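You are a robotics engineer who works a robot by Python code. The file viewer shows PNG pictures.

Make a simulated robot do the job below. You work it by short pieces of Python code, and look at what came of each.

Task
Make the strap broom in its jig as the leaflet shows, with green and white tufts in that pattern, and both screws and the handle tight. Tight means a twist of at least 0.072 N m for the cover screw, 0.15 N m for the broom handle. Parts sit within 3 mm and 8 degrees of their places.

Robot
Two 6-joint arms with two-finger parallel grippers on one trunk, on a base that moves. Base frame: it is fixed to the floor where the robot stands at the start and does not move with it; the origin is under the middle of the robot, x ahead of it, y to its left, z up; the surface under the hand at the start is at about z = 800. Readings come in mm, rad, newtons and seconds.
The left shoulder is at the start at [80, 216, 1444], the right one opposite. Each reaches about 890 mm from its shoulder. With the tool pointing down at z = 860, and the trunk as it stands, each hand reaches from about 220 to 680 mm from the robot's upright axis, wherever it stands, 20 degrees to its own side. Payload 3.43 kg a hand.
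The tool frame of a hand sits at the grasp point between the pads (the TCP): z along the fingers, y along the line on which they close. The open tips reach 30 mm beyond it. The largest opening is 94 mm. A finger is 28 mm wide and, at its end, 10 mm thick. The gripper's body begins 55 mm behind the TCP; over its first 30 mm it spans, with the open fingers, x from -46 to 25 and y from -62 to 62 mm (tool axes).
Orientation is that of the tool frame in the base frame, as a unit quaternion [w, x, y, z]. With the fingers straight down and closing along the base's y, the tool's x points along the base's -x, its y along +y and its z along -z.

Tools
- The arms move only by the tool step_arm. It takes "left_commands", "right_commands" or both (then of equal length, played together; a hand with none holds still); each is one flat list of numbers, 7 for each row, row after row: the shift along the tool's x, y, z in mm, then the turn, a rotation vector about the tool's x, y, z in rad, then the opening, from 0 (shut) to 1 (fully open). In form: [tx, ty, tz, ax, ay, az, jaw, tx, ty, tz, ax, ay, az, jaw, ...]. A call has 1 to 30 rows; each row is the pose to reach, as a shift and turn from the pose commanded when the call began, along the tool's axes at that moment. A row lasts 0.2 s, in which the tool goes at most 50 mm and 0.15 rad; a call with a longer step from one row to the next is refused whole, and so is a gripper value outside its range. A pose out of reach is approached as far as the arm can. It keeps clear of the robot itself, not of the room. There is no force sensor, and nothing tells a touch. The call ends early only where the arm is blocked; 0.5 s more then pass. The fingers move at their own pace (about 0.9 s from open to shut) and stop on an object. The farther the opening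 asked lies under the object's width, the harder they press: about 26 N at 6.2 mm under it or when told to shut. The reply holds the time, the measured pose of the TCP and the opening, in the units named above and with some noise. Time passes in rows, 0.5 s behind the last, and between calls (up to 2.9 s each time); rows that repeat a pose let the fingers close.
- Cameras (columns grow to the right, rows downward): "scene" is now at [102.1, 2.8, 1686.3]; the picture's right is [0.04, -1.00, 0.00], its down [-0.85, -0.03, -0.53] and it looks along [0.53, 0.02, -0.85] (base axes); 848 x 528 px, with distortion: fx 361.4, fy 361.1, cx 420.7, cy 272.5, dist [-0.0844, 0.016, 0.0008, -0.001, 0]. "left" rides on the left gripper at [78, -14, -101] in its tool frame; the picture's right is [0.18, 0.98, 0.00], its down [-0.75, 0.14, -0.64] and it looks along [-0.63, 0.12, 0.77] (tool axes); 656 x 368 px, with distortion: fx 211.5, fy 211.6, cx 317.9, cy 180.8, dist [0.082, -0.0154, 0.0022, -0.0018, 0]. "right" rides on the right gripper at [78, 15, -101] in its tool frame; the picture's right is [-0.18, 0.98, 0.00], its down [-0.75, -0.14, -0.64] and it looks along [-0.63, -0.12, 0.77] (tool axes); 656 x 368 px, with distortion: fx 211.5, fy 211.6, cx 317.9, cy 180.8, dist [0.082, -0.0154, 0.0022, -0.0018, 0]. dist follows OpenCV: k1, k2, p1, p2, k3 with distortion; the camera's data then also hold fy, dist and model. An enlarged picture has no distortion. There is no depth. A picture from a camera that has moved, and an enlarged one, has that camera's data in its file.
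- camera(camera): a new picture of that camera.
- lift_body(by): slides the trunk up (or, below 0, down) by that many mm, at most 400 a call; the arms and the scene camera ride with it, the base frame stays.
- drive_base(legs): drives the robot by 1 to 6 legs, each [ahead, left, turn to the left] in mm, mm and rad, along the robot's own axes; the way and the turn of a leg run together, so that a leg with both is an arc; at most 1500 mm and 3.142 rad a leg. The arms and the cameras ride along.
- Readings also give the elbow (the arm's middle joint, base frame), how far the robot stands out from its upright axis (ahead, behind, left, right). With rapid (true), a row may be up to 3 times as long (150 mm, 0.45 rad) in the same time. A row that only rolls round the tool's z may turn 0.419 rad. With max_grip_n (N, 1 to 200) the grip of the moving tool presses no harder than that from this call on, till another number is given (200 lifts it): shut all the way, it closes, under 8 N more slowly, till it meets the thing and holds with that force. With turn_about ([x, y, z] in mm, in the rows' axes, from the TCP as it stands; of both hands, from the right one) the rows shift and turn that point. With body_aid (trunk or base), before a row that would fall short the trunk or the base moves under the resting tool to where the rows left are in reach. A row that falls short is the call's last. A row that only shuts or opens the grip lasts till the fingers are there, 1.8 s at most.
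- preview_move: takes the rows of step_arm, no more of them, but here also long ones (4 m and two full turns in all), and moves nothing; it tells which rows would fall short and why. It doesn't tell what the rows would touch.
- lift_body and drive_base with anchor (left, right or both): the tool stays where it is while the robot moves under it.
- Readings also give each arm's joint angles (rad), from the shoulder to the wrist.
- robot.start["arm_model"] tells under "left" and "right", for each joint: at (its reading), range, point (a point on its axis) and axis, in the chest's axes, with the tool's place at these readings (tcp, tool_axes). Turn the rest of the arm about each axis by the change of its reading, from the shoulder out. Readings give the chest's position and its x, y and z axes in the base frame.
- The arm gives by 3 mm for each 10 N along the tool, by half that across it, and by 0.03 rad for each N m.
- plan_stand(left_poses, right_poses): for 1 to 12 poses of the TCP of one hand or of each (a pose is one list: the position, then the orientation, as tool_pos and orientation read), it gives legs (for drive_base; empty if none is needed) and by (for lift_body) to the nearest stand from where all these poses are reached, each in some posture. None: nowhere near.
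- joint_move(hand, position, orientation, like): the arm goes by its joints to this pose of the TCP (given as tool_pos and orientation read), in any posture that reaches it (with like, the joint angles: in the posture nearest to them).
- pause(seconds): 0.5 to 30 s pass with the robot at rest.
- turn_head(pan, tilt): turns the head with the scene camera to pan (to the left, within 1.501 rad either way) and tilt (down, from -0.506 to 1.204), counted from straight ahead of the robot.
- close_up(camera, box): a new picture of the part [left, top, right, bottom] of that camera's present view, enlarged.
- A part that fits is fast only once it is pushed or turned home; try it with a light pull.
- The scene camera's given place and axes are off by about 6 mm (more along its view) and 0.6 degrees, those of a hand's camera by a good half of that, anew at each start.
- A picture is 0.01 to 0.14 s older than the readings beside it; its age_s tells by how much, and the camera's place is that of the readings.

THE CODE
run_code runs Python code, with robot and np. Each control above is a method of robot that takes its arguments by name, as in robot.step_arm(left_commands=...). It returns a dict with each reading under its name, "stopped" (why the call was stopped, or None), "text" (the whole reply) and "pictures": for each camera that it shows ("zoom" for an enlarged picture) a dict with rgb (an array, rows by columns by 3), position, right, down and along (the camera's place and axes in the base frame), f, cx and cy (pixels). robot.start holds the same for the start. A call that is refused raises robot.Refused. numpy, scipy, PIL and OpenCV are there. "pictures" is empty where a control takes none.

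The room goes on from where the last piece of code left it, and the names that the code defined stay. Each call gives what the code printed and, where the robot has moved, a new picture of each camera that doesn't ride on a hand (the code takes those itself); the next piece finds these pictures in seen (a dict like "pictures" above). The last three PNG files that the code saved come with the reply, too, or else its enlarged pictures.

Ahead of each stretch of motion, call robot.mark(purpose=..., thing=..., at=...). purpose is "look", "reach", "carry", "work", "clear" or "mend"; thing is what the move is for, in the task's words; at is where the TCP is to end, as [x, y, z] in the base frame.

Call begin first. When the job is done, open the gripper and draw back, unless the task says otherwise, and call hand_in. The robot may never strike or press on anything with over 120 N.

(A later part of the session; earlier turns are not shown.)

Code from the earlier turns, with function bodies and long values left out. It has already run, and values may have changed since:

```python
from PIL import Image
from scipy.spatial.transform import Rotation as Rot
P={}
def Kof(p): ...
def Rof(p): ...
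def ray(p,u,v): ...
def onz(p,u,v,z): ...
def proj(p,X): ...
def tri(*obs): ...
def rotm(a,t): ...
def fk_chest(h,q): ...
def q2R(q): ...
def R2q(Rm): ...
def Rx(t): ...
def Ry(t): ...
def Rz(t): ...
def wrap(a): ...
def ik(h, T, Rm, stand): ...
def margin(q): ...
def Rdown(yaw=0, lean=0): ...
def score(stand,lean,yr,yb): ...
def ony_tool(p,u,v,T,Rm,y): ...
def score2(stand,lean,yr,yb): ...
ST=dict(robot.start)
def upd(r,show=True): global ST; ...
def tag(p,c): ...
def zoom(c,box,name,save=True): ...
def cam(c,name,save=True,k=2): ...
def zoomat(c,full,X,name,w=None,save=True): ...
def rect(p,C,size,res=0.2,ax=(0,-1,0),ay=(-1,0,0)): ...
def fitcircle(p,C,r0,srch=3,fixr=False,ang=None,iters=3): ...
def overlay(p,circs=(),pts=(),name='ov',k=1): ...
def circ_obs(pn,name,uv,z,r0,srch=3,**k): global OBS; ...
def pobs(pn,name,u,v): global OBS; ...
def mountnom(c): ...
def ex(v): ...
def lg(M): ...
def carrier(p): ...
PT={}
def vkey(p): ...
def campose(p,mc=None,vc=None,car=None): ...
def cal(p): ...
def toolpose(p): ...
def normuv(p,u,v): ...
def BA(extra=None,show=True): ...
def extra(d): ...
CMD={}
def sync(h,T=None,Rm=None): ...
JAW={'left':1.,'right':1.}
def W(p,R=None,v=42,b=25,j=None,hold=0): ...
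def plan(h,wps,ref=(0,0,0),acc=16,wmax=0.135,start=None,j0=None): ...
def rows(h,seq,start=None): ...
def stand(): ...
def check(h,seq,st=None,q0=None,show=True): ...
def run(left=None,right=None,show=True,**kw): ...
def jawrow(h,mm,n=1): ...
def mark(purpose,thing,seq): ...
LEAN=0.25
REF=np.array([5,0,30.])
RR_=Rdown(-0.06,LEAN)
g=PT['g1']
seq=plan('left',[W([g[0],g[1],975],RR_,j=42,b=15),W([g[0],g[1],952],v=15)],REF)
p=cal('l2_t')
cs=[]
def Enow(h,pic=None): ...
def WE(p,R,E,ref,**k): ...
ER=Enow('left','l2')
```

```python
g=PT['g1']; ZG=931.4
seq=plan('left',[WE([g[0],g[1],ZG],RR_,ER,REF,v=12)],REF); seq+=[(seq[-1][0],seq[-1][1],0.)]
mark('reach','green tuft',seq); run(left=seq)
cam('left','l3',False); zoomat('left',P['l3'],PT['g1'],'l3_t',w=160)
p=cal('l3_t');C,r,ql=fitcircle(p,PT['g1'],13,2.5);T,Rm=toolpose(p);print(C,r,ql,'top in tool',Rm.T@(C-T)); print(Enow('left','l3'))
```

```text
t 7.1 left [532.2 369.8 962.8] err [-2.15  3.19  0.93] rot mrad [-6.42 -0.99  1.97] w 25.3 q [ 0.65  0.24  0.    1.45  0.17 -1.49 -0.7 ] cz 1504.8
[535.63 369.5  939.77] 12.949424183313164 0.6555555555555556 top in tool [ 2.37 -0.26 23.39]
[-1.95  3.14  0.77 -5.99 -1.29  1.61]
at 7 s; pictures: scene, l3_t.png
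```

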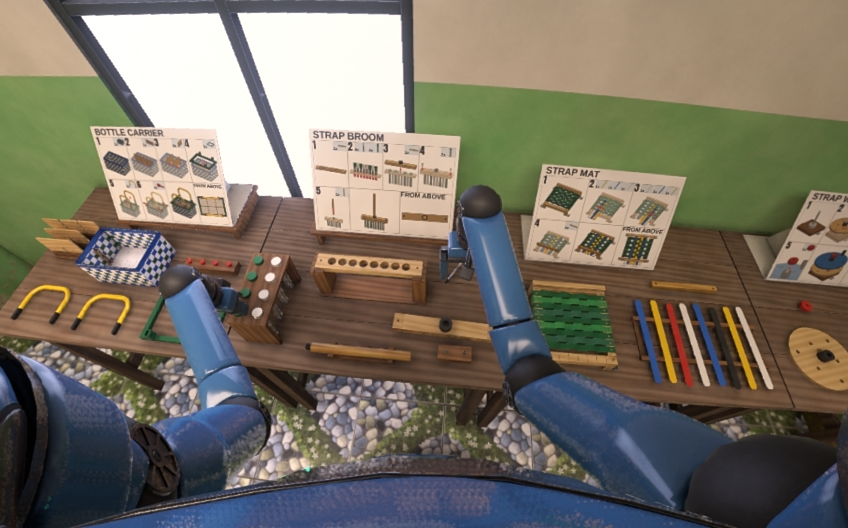

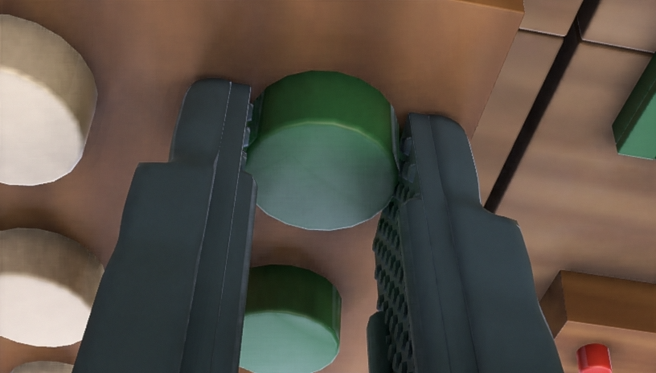

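```python
TOP=Rm.T@(C-T); RG=Rm.copy(); E0=Enow('left','l3'); ER=(ER+E0)/2
RB=Rz(-np.pi/2+0.04)@RG; h=PT['h8']
seq=plan('left',[WE(C+[0,0,30],RG,E0,TOP,v=18,b=8),WE(C+[0,0,151],Rz(-0.3)@RG,ER,TOP,v=40,b=12),WE([h[0],h[1],1088],RB,ER,TOP,v=44)],TOP)
check('left',seq); print(robot.preview_move(left_commands=rows('left',seq))['text'])
```

```text
left 17 rows; reach margin 84.8 joint margins [1.2  1.39 9.   0.77 2.6  0.01 1.66] max jump 0.13 end q [-0.18  0.67  0.    1.23  0.26 -1.84 -1.34]
every row is in reach
at 7 s; pictures: scene
```

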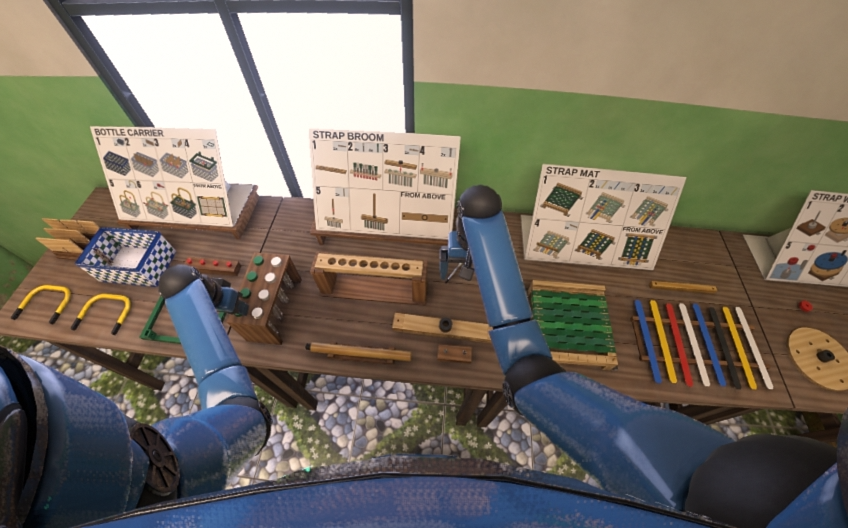

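```python
def carry_plan(C,RG,TOP,E0,h,EB,RB,ztop=1088):
    a=C+[0,0,155]; b=np.array([h[0],h[1],ztop]); m=0.55*a+0.45*b; m[0]=max(m[0],min(660,b[0])); m[2]=a[2]
    d=(m-a)/np.linalg.norm(m-a)
    return plan('left',[WE(C+[0,0,25],RG,E0,TOP,v=20,b=8),WE(C+[0,0,125],RG,E0,TOP,v=42,b=8),WE(a,RG,E0,TOP,v=22,b=10),WE(m,RG@ex(0.42*lg(RG.T@RB)),(E0+EB)/2,TOP,v=44,b=80),WE(b,RB,EB,TOP,v=44)],TOP)
seq=carry_plan(C,RG,TOP,E0,h,ER,RB); m,_=check('left',seq)
if m>4:
    mark('carry','green tuft',seq); run(left=seq)
    cam('left','l4'); cam('right','r4',False); cam('scene','s4',False)
    zoomat('left',P['l4'],[h[0],h[1],950],'l4_t',w=150); zoomat('right',P['r4'],[h[0],h[1]+10,965],'r4_t',w=220); zoomat('scene',P['s4'],[h[0],h[1]+30,970],'s4_t',save=False)
```

```text
left 19 rows; reach margin 84.8 joint margins [1.22 1.39 9.   0.76 2.61 0.07 1.66] max jump 0.12 end q [-0.18  0.67  0.    1.23  0.26 -1.84 -1.34]
t 11.4 left [ 685.2  -43.3 1111.9] err [-1.73  3.69  0.97] rot mrad [-0.14 -0.41 -2.04] w 25.3 q [-0.17  0.67  0.    1.24  0.26 -1.85 -1.34] cz 1504.8
at 11 s; pictures: scene, l4.png, l4_t.png, r4_t.png
```

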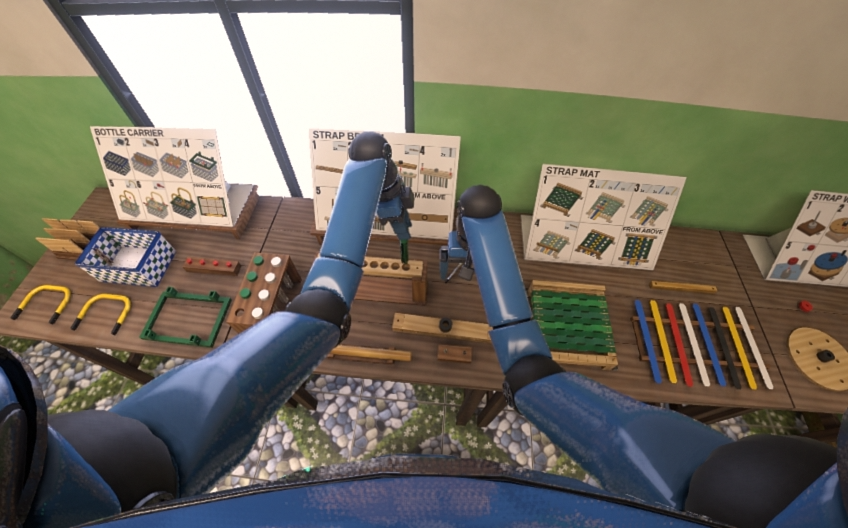

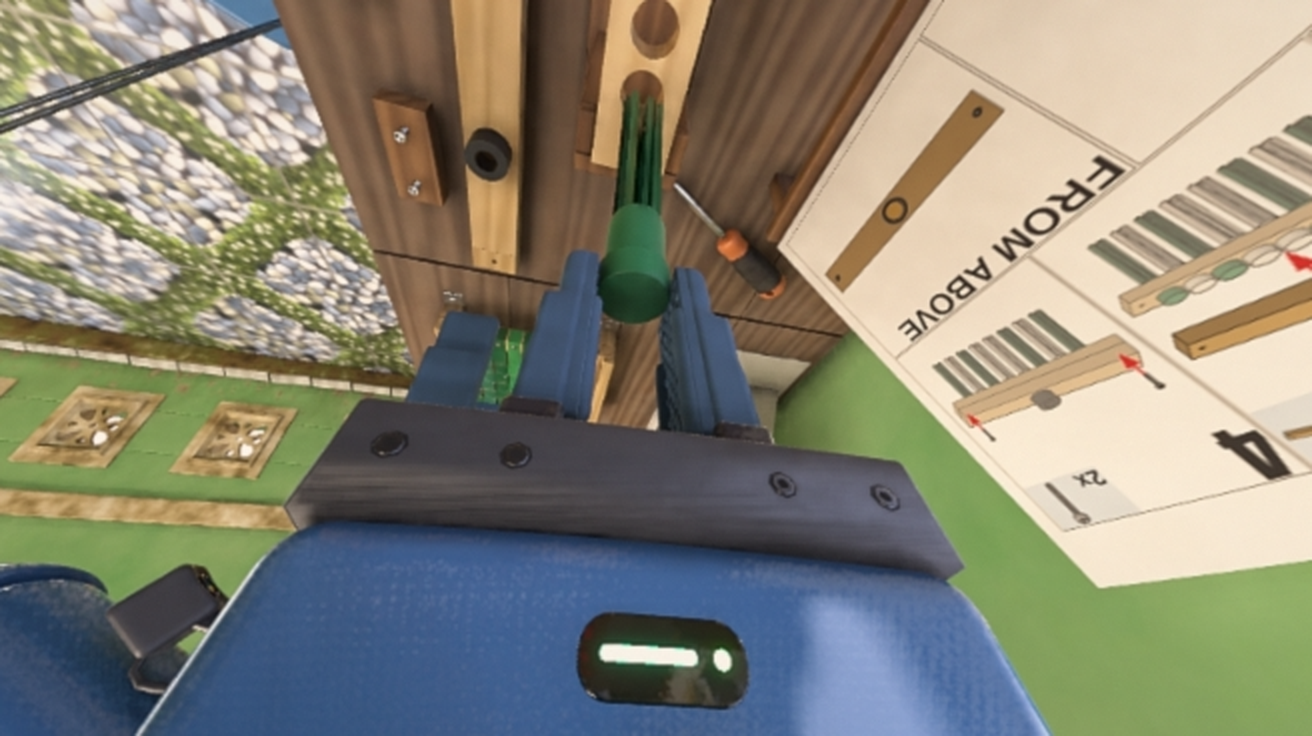

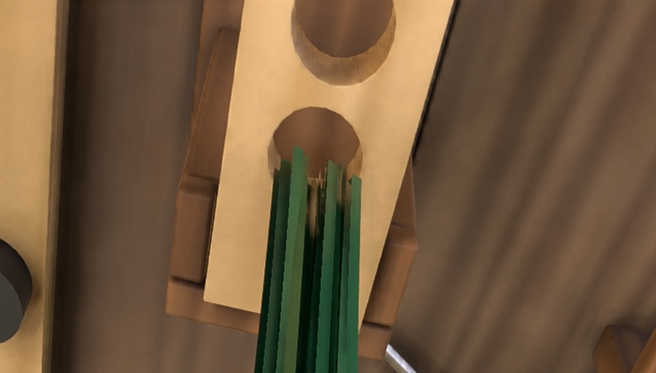

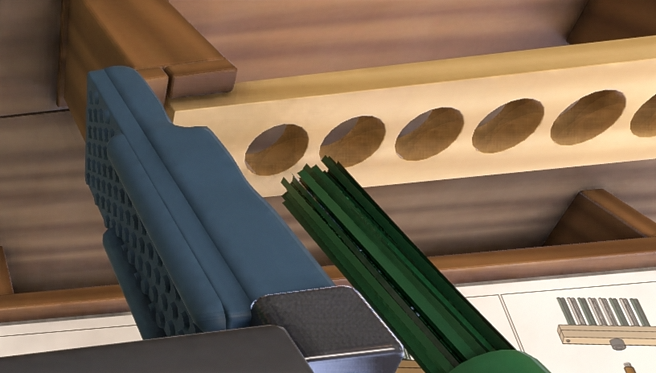

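```python
def refit(pn,names,r0=None,srch=2.5,minq=0.55,ang=None,show=True,add=True):
    p=cal(pn); out={}
    for n in names:
        rr=r0 or {'h':11.8,'p':2.75,'c':3.0,'g':13,'w':13,'s':9.3}[n[0]]
        uv=proj(p,PT[n]); H,Wd=p['rgb'].shape[:2]
        if not(0<uv[0]<Wd and 0<uv[1]<H): continue
        try: C,r,ql=fitcircle(p,PT[n],rr,min(srch,rr*.8),ang=ang)
        except Exception as e: continue
        ok=ql>minq and abs(r-rr)<0.35
        if show: print(pn,n,(C-PT[n])[:2],round(r,2),round(ql,2),'' if ok else 'REJ')
        if ok:
            out[n]=C
            if add: pobs(pn,n,*proj(p,C))
    return out
PT['pR']=PT['h4']+PT['h5']-PT['pL']
HN=['h%d'%i for i in range(1,9)]
refit('l4_t',['h7','h8'],minq=0.45); refit('r4_t',HN[3:],minq=0.6); refit('s4_t',HN[3:]+['pR'],minq=0.6)
zoomat('left',P['l4'],PT['sock'],'l4_c',w=170,save=False); refit('l4_c',['sock','cR'])
BA(extra,False); print({n:PT[n] for n in ('h1','h8','pR','sock')})
AX=RG.T@np.array([0,0,-1.])
def tuftpts(pic):
    T,Rm=toolpose(pic); return lambda d:T+Rm@(TOP+AX*d)
tp=tuftpts('l4'); print(tp(0),tp(132),PT['h8'],Enow('left','l4'))
ims=[]
for n in ('l4_t','r4_t','s4_t'):
    overlay(cal(n),[(tp(132),10.5),(tp(100),10.5),(PT['h8'],11.8)],[tp(132)],name=n,k=2 if n!='s4_t' else 1.5)
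```

```text
l4_t h7 [-1.26 -0.67] 11.98 0.61 
l4_t h8 [-1.33 -0.92] 12.04 0.68 
r4_t h4 [-0.5  -0.67] 11.86 0.96 
r4_t h5 [-0.51 -0.58] 11.86 0.94 
r4_t h6 [-0.5  -0.54] 11.87 0.92 
r4_t h7 [-0.47 -0.43] 11.88 0.9 
r4_t h8 [-0.49 -0.28] 11.9 0.97 
s4_t h4 [-0.76  1.25] 13.09 0.47 REJ
s4_t h5 [-0.26 -0.41] 11.88 1.0 
s4_t h6 [-0.25 -0.48] 11.9 1.0 
s4_t h7 [-0.19 -0.46] 11.88 0.99 
s4_t h8 [-0.22 -0.41] 11.86 0.88 
s4_t pR [-0.29 -0.47] 2.81 0.99 
l4_c sock [-1.32 -0.72] 9.32 0.98 
cost 23.7 dof 133 rms 0.062
left [ 1.62  1.55 -2.6  -3.65 -1.2   5.85] sd [0.46 0.41 0.61 1.34 2.13 1.47]
right [ 1.05 -0.33 -0.78  1.27  0.58 -0.89] sd [0.65 0.45 0.75 1.14 2.5  1.5 ]
scene [-2.35 -2.05  3.05  9.36  0.97  0.19] sd [2.23 2.47 1.41 2.66 2.38 1.43]
{'h1': array([696.19, 154.7 , 934.27]), 'h8': array([684.31, -48.01, 934.31]), 'pR': array([682.62, -78.44, 934.27]), 'sock': array([ 564.74, -159.8 ,  842.51])}
[ 685.09  -46.93 1088.64] [685.27 -46.29 956.64] [684.31 -48.01 934.31] [-1.52  3.57  0.96  0.01 -0.08 -0.54]
at 11 s; pictures: l4_t.png, r4_t.png, s4_t.png
```

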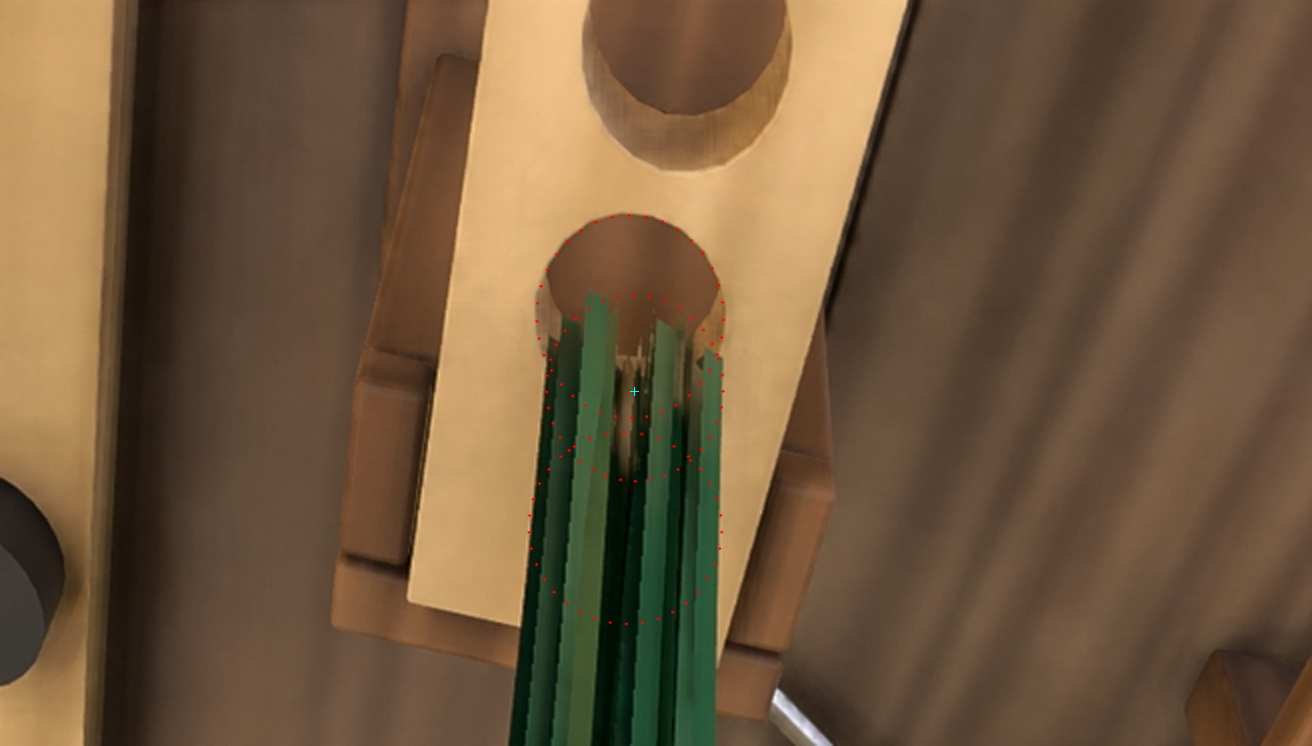

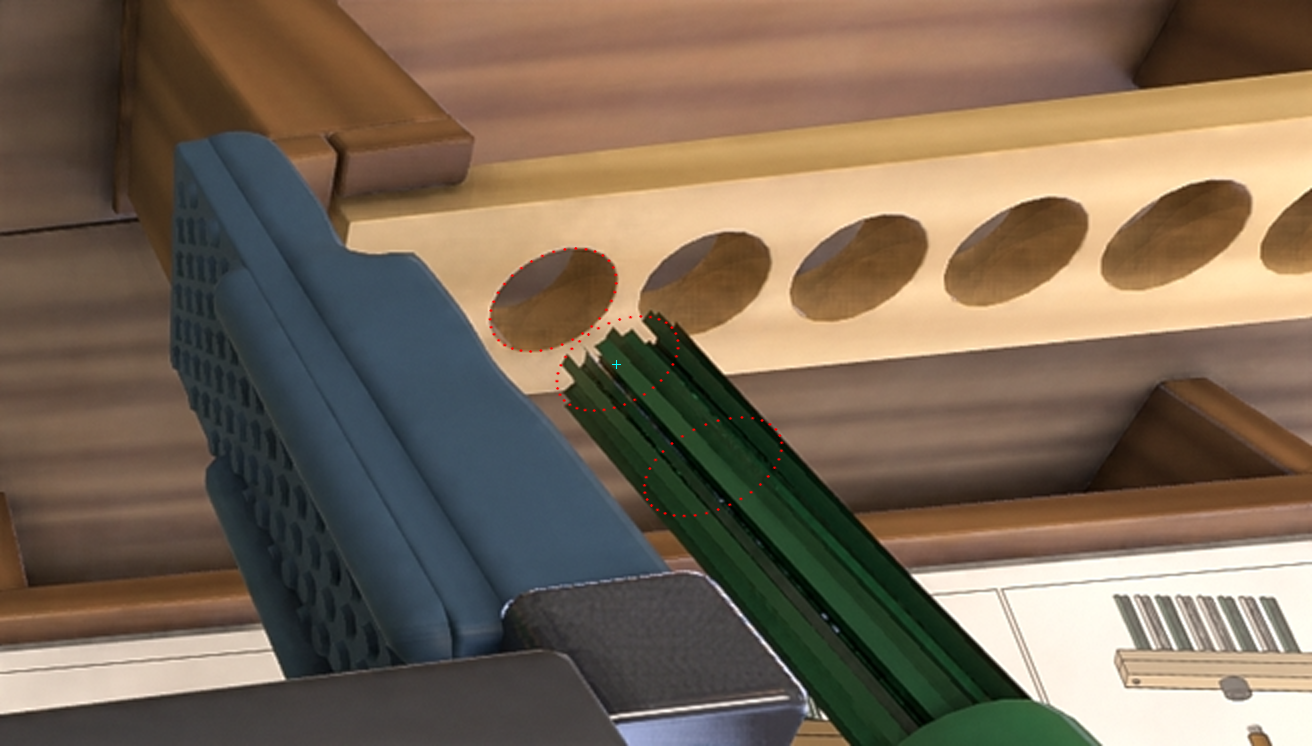

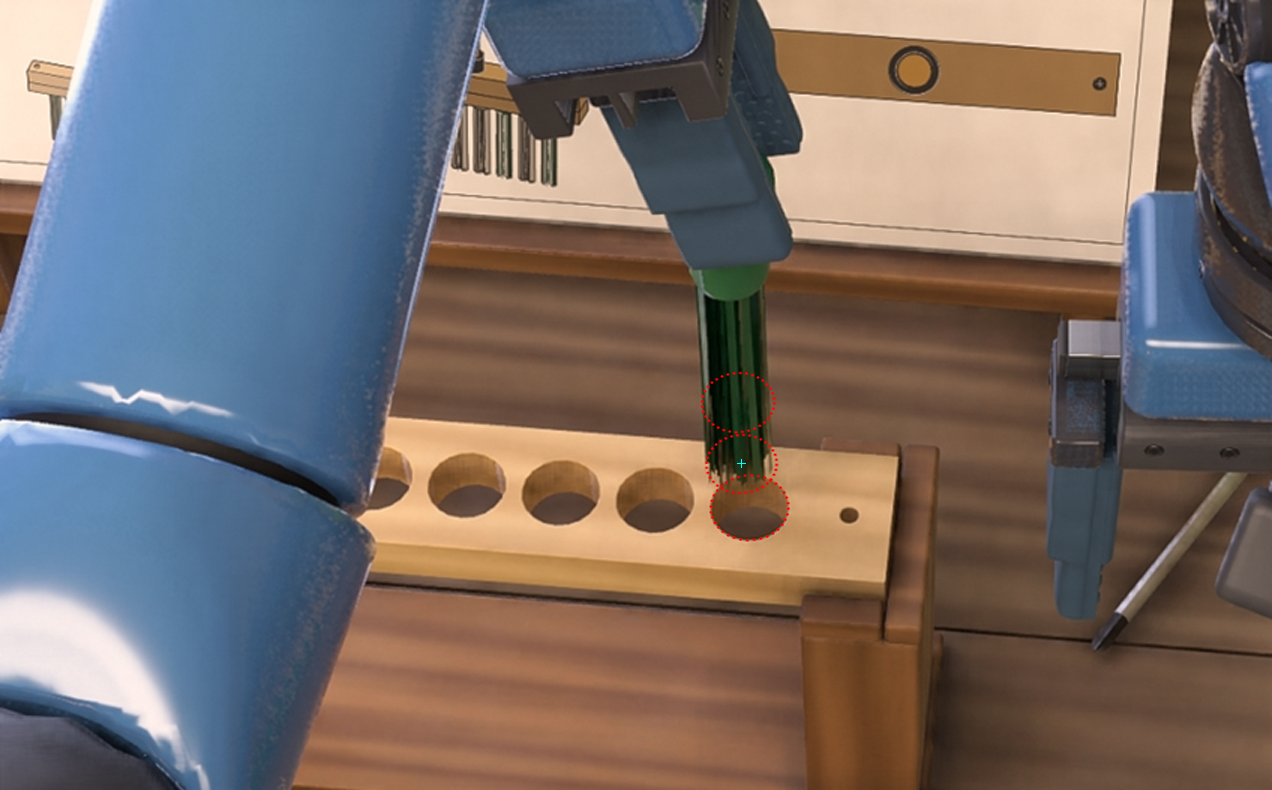

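```python
p=cal('l3_t');C,r,ql=fitcircle(p,PT['g1'],13,2.5);T,RG=toolpose(p);TOP=RG.T@(C-T);AX=RG.T@np.array([0,0,-1.]);print(C,TOP)
tp=tuftpts('l4');print(tp(0),tp(132))
EB=Enow('left','l4'); h=PT['h8']+[0,-0.4,0]
RB=Rz(-np.pi/2+0.04)@RG
seq=plan('left',[WE([h[0],h[1],1076],RB,EB,TOP,v=12,b=3),WE([h[0],h[1],1048],RB,EB,TOP,v=10)],TOP)
mark('carry','green tuft',seq); run(left=seq)
cam('left','l5',False); cam('right','r5',False)
zoomat('left',P['l5'],[h[0],h[1],965],'l5_t',w=220); zoomat('right',P['r5'],[h[0],h[1]+10,965],'r5_t',w=220)
tp=tuftpts('l5');print(tp(0),tp(115),PT['h8'],Enow('left','l5'))
```

```text
[535.2  369.57 940.14] [ 2.66 -0.23 22.98]
[ 685.13  -46.55 1088.96] [685.29 -45.9  956.96]
t 13.0 left [ 684.5  -46.  1071.1] err [-1.63  2.74  1.15] rot mrad [-3.67 -1.15 -0.37] w 25.3 q [-0.17  0.64  0.    1.16  0.26 -1.75 -1.36] cz 1504.8
[ 684.31  -49.35 1048.07] [684.48 -49.82 933.07] [684.31 -48.01 934.31] [-1.56  2.72  1.01 -4.03 -1.6   0.99]
at 13 s; pictures: scene, l5_t.png, r5_t.png
```

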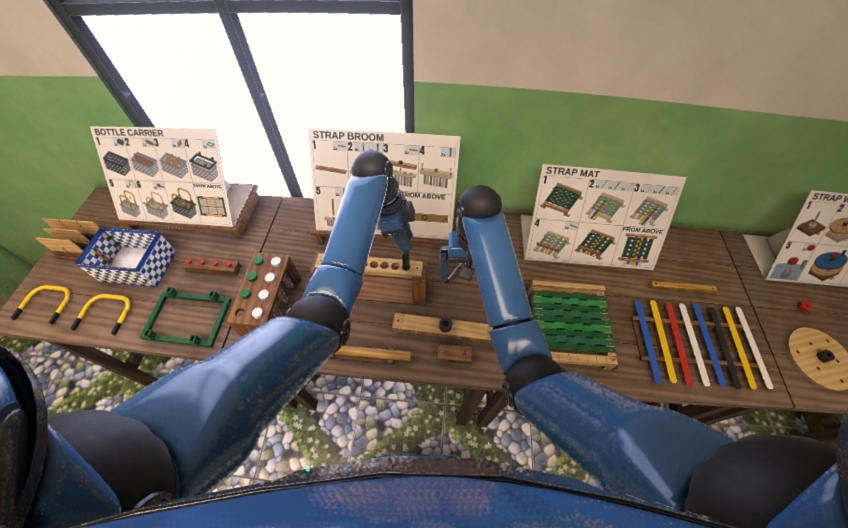

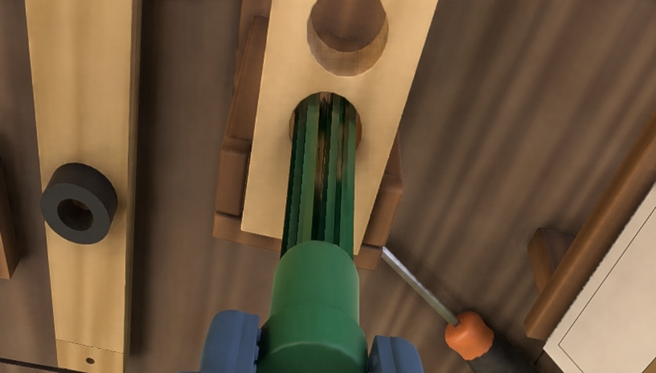

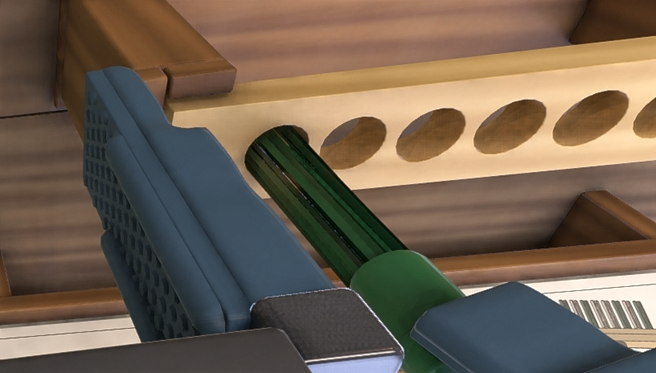

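```python
p=cal('l5_t')
for d in (36,38,40,42): print(d,fitcircle(p,tp(d),11.5,1.5,ang=(np.pi/2-1.2,np.pi/2+1.2)),tp(d))
p=cal('r5_t')
for d in (36,38,40,42): print(d,fitcircle(p,tp(d),11.5,1.5,ang=(np.pi+.7-1.2,np.pi+.7+1.2)),tp(d))
EB=Enow('left','l5'); h=PT['h8']
seq=plan('left',[WE([h[0],h[1],979],RB,EB,TOP,v=30)],TOP)
mark('carry','green tuft',seq); run(left=seq)
cam('left','l6',False); cam('right','r6',False)
zoomat('left',P['l6'],[h[0],h[1],945],'l6_t',w=130); zoomat('right',P['r6'],[h[0],h[1]+10,940],'r6_t',w=130)
tp=tuftpts('l6');print(tp(0),tp(40),PT['h8'],Enow('left','l6'))
refit('l6_t',['h7','h8'],minq=0.4,add=False)
```

```text
36 (array([ 684.38,  -46.89, 1012.07]), np.float64(10.327871553335324), 0.9714285714285714) [ 684.36  -49.5  1012.07]
38 (array([ 684.54,  -48.4 , 1010.07]), np.float64(10.473290528957497), 0.9571428571428572) [ 684.37  -49.51 1010.07]
40 (array([ 684.71,  -49.91, 1008.07]), np.float64(10.61772652260905), 0.9714285714285714) [ 684.37  -49.51 1008.07]
42 (array([ 684.1 ,  -47.78, 1006.07]), np.float64(10.405206345805125), 0.7428571428571429) [ 684.37  -49.52 1006.07]
36 (array([ 681.44,  -51.58, 1012.07]), np.float64(10.284168148447119), 0.9571428571428572) [ 684.36  -49.5  1012.07]
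38 (array([ 683.48,  -49.87, 1010.07]), np.float64(10.383122395808797), 0.9428571428571428) [ 684.37  -49.51 1010.07]
40 (array([ 684.97,  -50.07, 1008.07]), np.float64(11.357349834163198), 0.5428571428571428) [ 684.37  -49.51 1008.07]
42 (array([ 684.32,  -49.21, 1006.07]), np.float64(11.306872783428869), 0.6) [ 684.37  -49.52 1006.07]
t 14.4 left [ 685.1  -45.4 1002.8] err [-1.06  2.09  1.9 ] rot mrad [0.56 0.22 2.18] w 25.3 q [-0.17  0.64  0.    0.93  0.25 -1.54 -1.42] cz 1504.8
[684.79 -48.48 979.81] [684.72 -48.3  939.81] [684.31 -48.01 934.31] [-1.04  2.15  1.84  0.47  0.2   0.99]
l6_t h8 [ 0.74 -1.06] 12.18 0.7 REJ
at 14 s; pictures: scene, l6_t.png, r6_t.png
```

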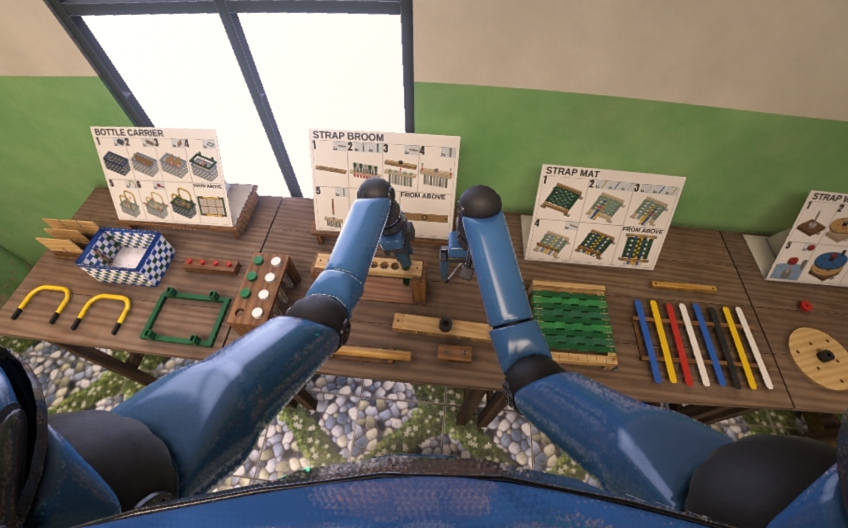

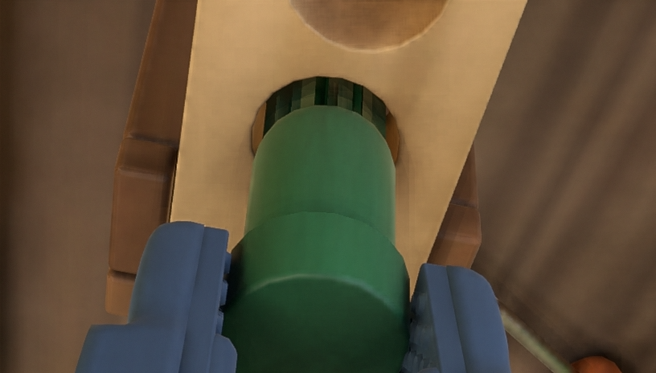

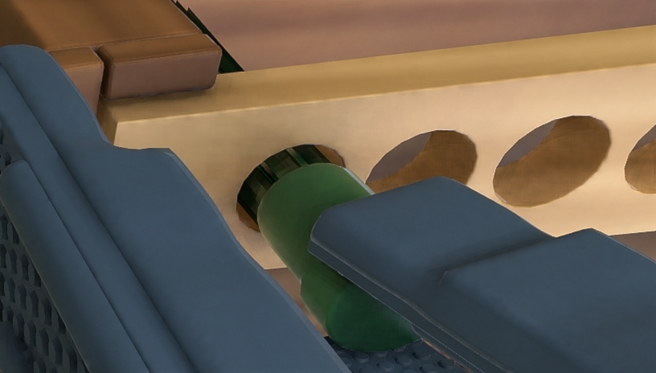

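```python
EB=Enow('left','l6')
seq=plan('left',[WE([h[0],h[1],965],RB,EB,TOP,v=12,b=3),WE([h[0],h[1],945.8],RB,EB,TOP,v=12)],TOP)
mark('carry','green tuft',seq); run(left=seq)
cam('left','l7',False); tp=tuftpts('l7');print(tp(0),Enow('left','l7'))
zoomat('left',P['l7'],[h[0],h[1],945],'l7_t',w=130)
seq=jawrow('left',40); mark('clear','green tuft',seq); run(left=seq)
cam('left','l8',False); zoomat('left',P['l8'],[h[0],h[1],945],'l8_t',w=130); zoomat('right',P['r6'],[h[0],h[1]+10,940],'r8_t',w=130)
print(fitcircle(cal('l8_t'),h+[0,0,12],13,2), fitcircle(cal('l8_t'),h,13,1.5,ang=(np.pi/2-1.2,np.pi/2+1.2)))
```

```text
t 15.5 left [685.1 -44.5 968.2] err [-0.54  2.42  1.33] rot mrad [-0.4  -1.27 -1.64] w 25.3 q [-0.17  0.66  0.    0.79  0.26 -1.42 -1.46] cz 1504.8
[684.82 -47.66 945.32] [-0.54  2.51  1.35 -0.14 -0.49 -1.62]
t 16.3 left [685.3 -44.5 968.2] err [-0.34  2.42  1.33] rot mrad [-0.44 -4.07 -1.28] w 39.6 q [-0.17  0.67  0.    0.79  0.26 -1.41 -1.46] cz 1504.8
(array([684.36, -46.93, 946.31]), np.float64(12.601178813510847), 0.8444444444444444) (array([684.38, -47.09, 934.31]), np.float64(13.166899554382669), 0.9857142857142858)
at 16 s; pictures: scene, l7_t.png, l8_t.png, r8_t.png
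```

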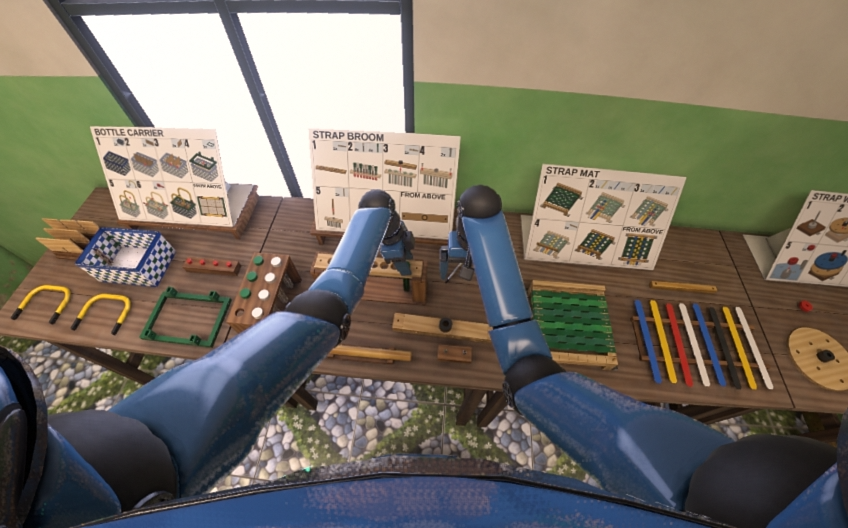

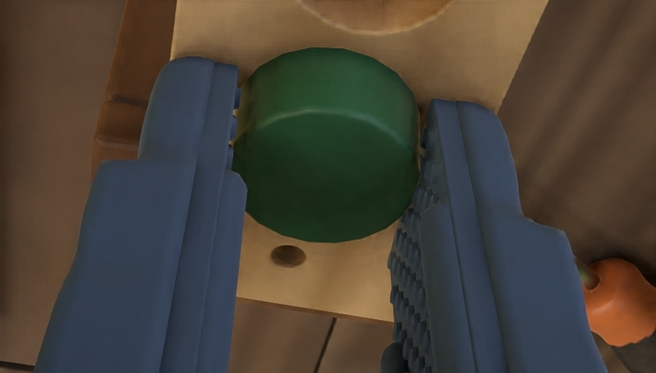

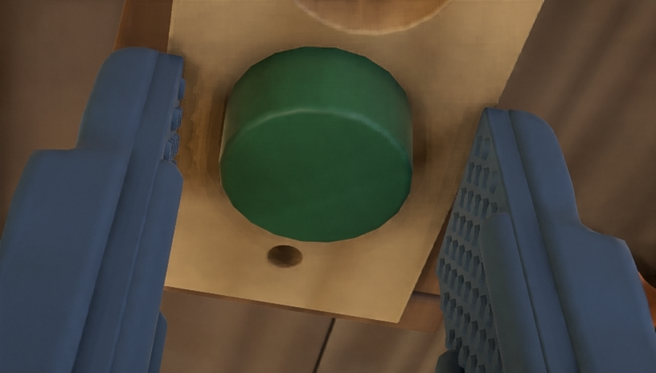

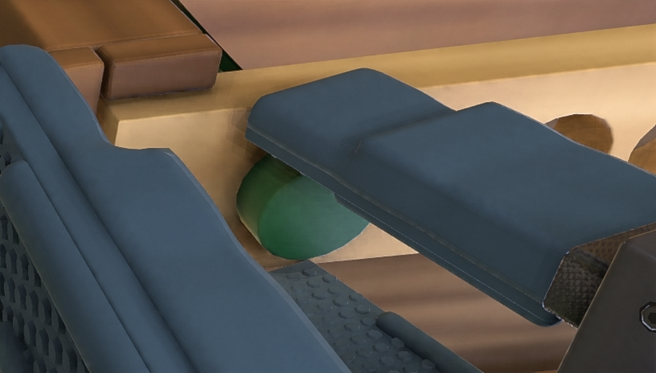

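```python
for c in 'gw': PT[c+'4']=PT[c+'3']+(PT[c+'3']-PT[c+'1'])/2
EBa=np.array([-1.55,3.0,1.0,-3,-1,0.3]); cnt=[10]
def nm(pre):
    cnt[0]+=1; return pre+str(cnt[0])
def fetch(tn,hn):
    global ER,TOP,RG,AX,RB,C,E0,lastpic
    thing=('green' if tn[0]=='g' else 'white')+' tuft'
    g=PT[tn]; T0,Rc=CMD['left']; p0=T0+Rc@REF
    seq=plan('left',[W(p0+[0,0,36],v=25,b=14),WE([g[0],g[1],970],RR_,ER,REF,v=44,b=16,j=42),WE([g[0],g[1],931.4],RR_,ER,REF,v=14)],REF)
    seq+=[(seq[-1][0],seq[-1][1],0.)]
    m,_=check('left',seq,show=False); assert m>3,m
    mark('reach',thing,seq); run(left=seq)
    assert 24<ST['left_width']<27
    n=nm('l'); cam('left',n,False); zoomat('left',P[n],g,n+'t',w=160,save=False)
    p=cal(n+'t'); C,r,ql=fitcircle(p,g,13,2.5,fixr=True); T,RG=toolpose(p); TOP=RG.T@(C-T); AX=RG.T@np.array([0,0,-1.]); E0=Enow('left',n)
    print('top',C,C-g,ql,'in tool',TOP,'E',E0); ER=(ER+E0)/2
    assert ql>0.35 and np.linalg.norm(TOP-[2.7,-.2,22.5])<2.5
    RB=Rz(-np.pi/2+0.04)@RG; h=PT[hn]
    a=C+[0,0,155]; b=np.array([h[0],h[1],1096]); m=0.55*a+0.45*b; m[0]=max(m[0],min(660,b[0])); m[2]=a[2]
    seq=plan('left',[WE(C+[0,0,25],RG,E0,TOP,v=20,b=8),WE(C+[0,0,125],RG,E0,TOP,v=42,b=8),WE(a,RG,E0,TOP,v=22,b=10),WE(m,RG@ex(0.42*lg(RG.T@RB)),(E0+EBa)/2,TOP,v=44,b=80),WE(b,RB,EBa,TOP,v=44,b=9),WE([h[0],h[1],1076],RB,EBa,TOP,v=12)],TOP)
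    m,_=check('left',seq); assert m>2,m
    mark('carry',thing,seq); run(left=seq)
    lastpic=n=nm('l'); cam('left',n,False); r_=nm('r'); cam('right',r_,False); s_=nm('s'); cam('scene',s_,False)
    zoomat('left',P[n],h+[0,0,10],n+'t',w=130,save=False); zoomat('right',P[r_],h+[0,5,15],r_+'t',w=150,save=False); zoomat('scene',P[s_],h+[0,0,20],s_+'t',save=False)
    tp=tuftpts(n); print('end-hole',tp(132)-h,'E',Enow('left',n)); f=refit(n+'t',HN,minq=0.4,add=False)
    ims=[overlay(cal(k+'t'),[(tp(132),10.5),(tp(110),10.5),(h,11.8)],[tp(132)],name=None,k=1) for k in (n,r_,s_)]
    u,v=proj(cal(s_+'t'),h+[0,0,15]).astype(int); cr=Image.fromarray(ims[2]).crop((u-109,v-62,u+109,v+62)).resize((656,373),Image.BICUBIC)
    Image.fromarray(np.vstack([np.hstack(ims[:2]),np.hstack([np.array(cr),np.array(Image.fromarray(P[n]['rgb']).resize((656,373)))])])).save('chk.png')
    return thing
thing=fetch('w1','h7')
```

```text
t 20.9 left [530.4 317.  962.4] err [-1.02  2.46  1.  ] rot mrad [-5.45  2.58  2.67] w 25.4 q [ 0.55  0.15  0.    1.57  0.14 -1.51 -0.6 ] cz 1503.1
top [532.76 316.85 940.13] [ 0.1  -0.39  0.  ] 0.7222222222222222 in tool [ 3.03 -0.21 22.48] E [-0.9   2.29  0.95 -5.14  2.66  2.46]
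left 20 rows; reach margin 83.2 joint margins [1.32 1.3  9.   0.65 2.61 0.04 1.61] max jump 0.12 end q [-0.13  0.65  0.    1.22  0.25 -1.83 -1.39]
t 25.3 left [ 686.8  -15.6 1097.3] err [-1.02  3.79 -0.23] rot mrad [-6.1  -1.7   0.28] w 25.4 q [-0.12  0.64  0.    1.23  0.26 -1.84 -1.39] cz 1505.0
end-hole [0.51 0.41 8.58] E [-1.06  3.77 -0.17 -5.32 -1.11  0.65]
l12t h6 [0.6  0.17] 11.95 0.5 
l12t h7 [0.45 0.03] 11.94 0.73 
l12t h8 [-0.74  0.66] 12.61 0.48 REJ
at 25 s; pictures: scene, chk.png
```

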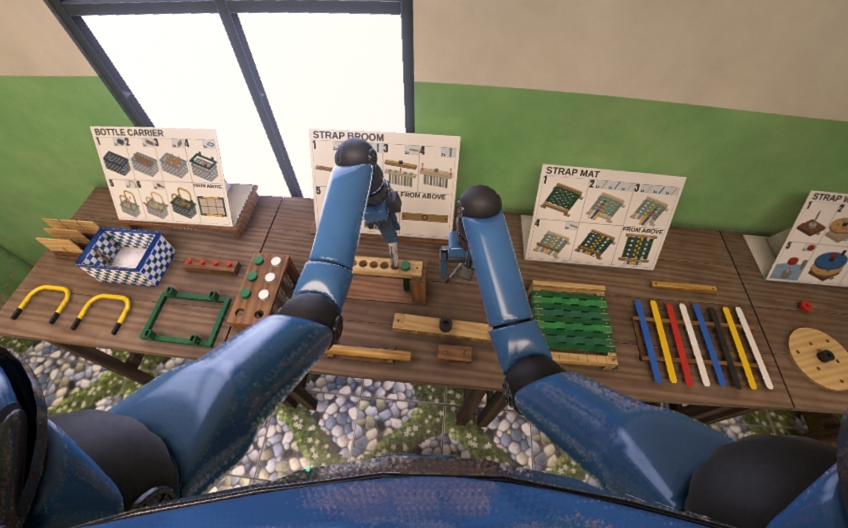

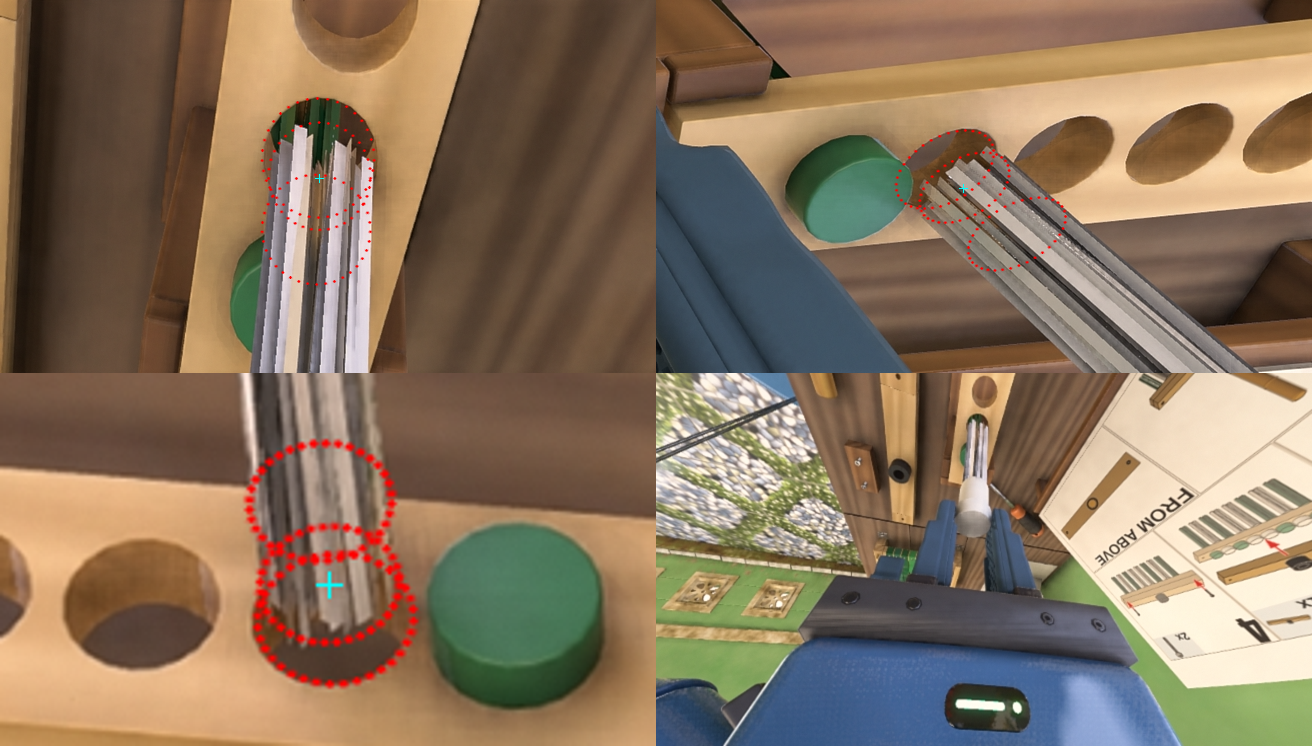

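```python
def insert(hn,thing,d=(0,0)):
    global EBa
    h=PT[hn]+[d[0],d[1],0]; E=Enow('left',lastpic); EBa=(EBa+E)/2; Elow=0.5*E+0.5*np.array([-0.8,2.5,1.2,-2,-0.5,0]); h2=PT[hn]
    seq=plan('left',[WE([h[0],h[1],1072],RB,E,TOP,v=7,b=2),WE([h[0],h[1],1058],RB,E,TOP,v=9,b=5),WE([h2[0],h2[1],982],RB,Elow,TOP,v=34,b=8),WE([h2[0],h2[1],945.7],RB,Elow,TOP,v=13)],TOP)
    m,_=check('left',seq,show=False); assert m>3,m
    mark('carry',thing,seq); run(left=seq)
    n=nm('l'); cam('left',n,False); zoomat('left',P[n],h+[0,0,12],n+'t',w=130,save=False)
    p=cal(n+'t'); C,r,ql=fitcircle(p,PT[hn]+[0,0,12],13,2.5,fixr=True); T,Rm=toolpose(p)
    print('seated: top-hole',C-PT[hn],ql,'in tool',Rm.T@(C-T),'was',TOP)
    assert np.linalg.norm((C-PT[hn])[:2])<2.5 and ql>0.35 and np.linalg.norm(Rm.T@(C-T)-TOP)<2.5
    seq=jawrow('left',40); mark('clear',thing,seq); run(left=seq,show=False)
    zoomat('left',P[n],h+[0,0,12],'seat',w=200)
insert('h7',thing,(0,-0.3))
thing=fetch('g2','h6')
```

```text
t 27.5 left [686.7 -14.7 968.4] err [-0.5   4.82  0.69] rot mrad [-5.33  0.23  2.94] w 25.4 q [-0.12  0.65  0.    0.81  0.25 -1.44 -1.5 ] cz 1505.0
seated: top-hole [ 0.64  1.83 12.  ] 0.5444444444444444 in tool [ 2.95 -0.23 22.36] was [ 3.03 -0.21 22.48]
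t 32.9 left [585.1 365.9 962.3] err [-1.17  2.42  1.22] rot mrad [-5.07 -2.94 -2.71] w 25.1 q [ 0.58  0.36  0.    1.27  0.15 -1.43 -0.65] cz 1503.1
top [588.12 365.68 940.15] [ 0.39 -0.22  0.  ] 0.7333333333333333 in tool [ 2.48 -0.26 22.5 ] E [-1.17  2.42  1.07 -4.73 -2.68 -2.53]
left 20 rows; reach margin 85.1 joint margins [1.29 1.51 9.   0.92 2.6  0.09 1.56] max jump 0.11 end q [-0.08  0.65  0.    1.23  0.26 -1.85 -1.45]
t 37.3 left [ 688.5   12.6 1098.8] err [-0.86  2.76  0.82] rot mrad [-1.15 -1.65  0.64] w 25.1 q [-0.07  0.64  0.    1.24  0.26 -1.86 -1.45] cz 1503.4
end-hole [ 0.65 -0.19 10.03] E [-0.8   2.7   0.71 -0.97 -2.01  0.52]
l17t h5 [0.38 0.09] 11.93 0.5 
l17t h6 [ 0.38 -0.08] 12.0 0.71 
l17t h7 [-0.75  0.42] 12.31 0.44 REJ
at 37 s; pictures: scene, seat.png, chk.png
```

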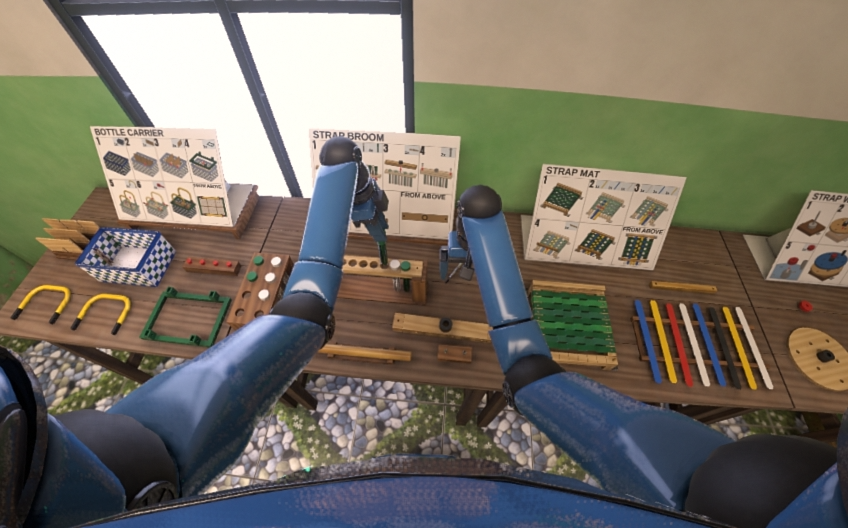

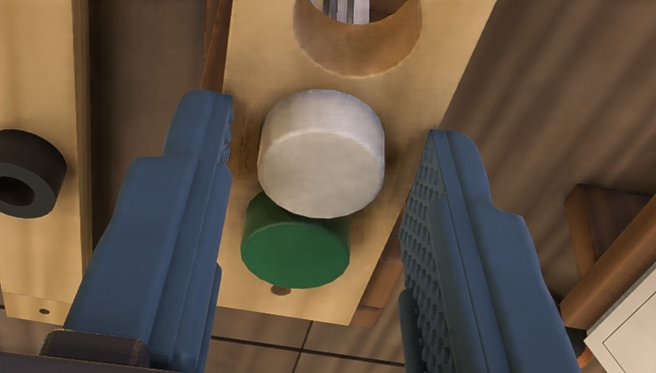

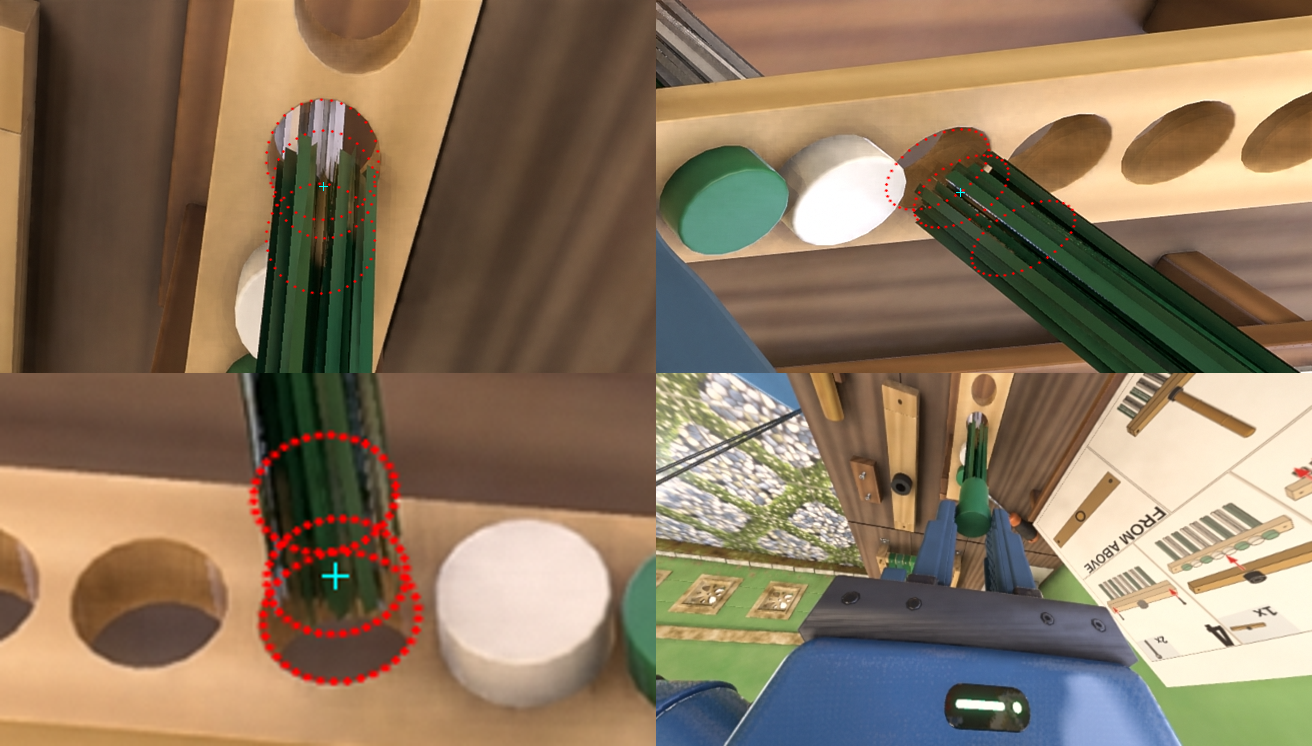

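```python
def insert(hn,thing,d=(0,0)):
    global EBa
    h=PT[hn]+[d[0],d[1],0]; E=Enow('left',lastpic); EBa=(EBa+E)/2; Elow=E+[0.3,0,0,0,0,0]; Elow[2]=1.0; h2=h
    seq=plan('left',[WE([h[0],h[1],1072],RB,E,TOP,v=7,b=2),WE([h[0],h[1],1058],RB,E,TOP,v=9,b=5),WE([h2[0],h2[1],982],RB,Elow,TOP,v=34,b=8),WE([h2[0],h2[1],945.7],RB,Elow,TOP,v=13)],TOP)
    m,_=check('left',seq,show=False); assert m>3,m
    mark('carry',thing,seq); run(left=seq)
    n=nm('l'); cam('left',n,False); zoomat('left',P[n],h+[0,0,12],n+'t',w=130,save=False)
    p=cal(n+'t'); C,r,ql=fitcircle(p,PT[hn]+[0,0,12],13,2.5,fixr=True); T,Rm=toolpose(p)
    print('seated: top-hole',C-PT[hn],ql,'in tool',Rm.T@(C-T),'was',TOP)
    assert np.linalg.norm((C-PT[hn])[:2])<2.8 and ql>0.35 and np.linalg.norm(Rm.T@(C-T)-TOP)<2.5
    seq=jawrow('left',40); mark('clear',thing,seq); run(left=seq,show=False)
    zoomat('left',P[n],h+[0,0,12],'seat',w=200)
insert('h6',thing,(0.2,-0.3))
thing=fetch('w2','h5')
```

```text
t 39.5 left [688.2  13.6 969. ] err [-0.55  3.37  1.9 ] rot mrad [ 2.04 -2.25  3.5 ] w 25.1 q [-0.07  0.65  0.    0.82  0.26 -1.45 -1.55] cz 1503.4
seated: top-hole [ 0.42 -0.74 12.  ] 0.37777777777777777 in tool [ 1.29 -0.24 23.43] was [ 2.48 -0.26 22.5 ]
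t 44.8 left [581.8 313.1 962.7] err [-1.28  1.39  1.84] rot mrad [-7.67 -4.94  0.87] w 25.1 q [ 0.49  0.27  0.    1.4   0.13 -1.46 -0.55] cz 1503.3
top [584.67 313.08 940.13] [ 0.16 -0.98  0.  ] 0.7 in tool [ 2.75 -0.05 22.85] E [-1.18  1.46  1.61 -7.38 -5.14 -0.87]
left 19 rows; reach margin 85.6 joint margins [1.39 1.42 9.   0.81 2.59 0.08 1.51] max jump 0.12 end q [-0.02  0.65  0.    1.23  0.26 -1.87 -1.49]
t 49.1 left [ 689.7   41.9 1098.8] err [-0.94  2.93  0.56] rot mrad [-3.92 -2.53  2.7 ] w 25.1 q [-0.02  0.64  0.    1.24  0.27 -1.87 -1.49] cz 1504.7
end-hole [ 0.16 -0.37  9.61] E [-0.99  2.87  0.43 -3.87 -2.14  3.79]
l22t h4 [0.54 0.2 ] 11.92 0.5 
l22t h5 [0.54 0.05] 12.0 0.71 
l22t h6 [0.36 0.32] 12.89 0.4 REJ
at 49 s; pictures: scene, seat.png, chk.png
```

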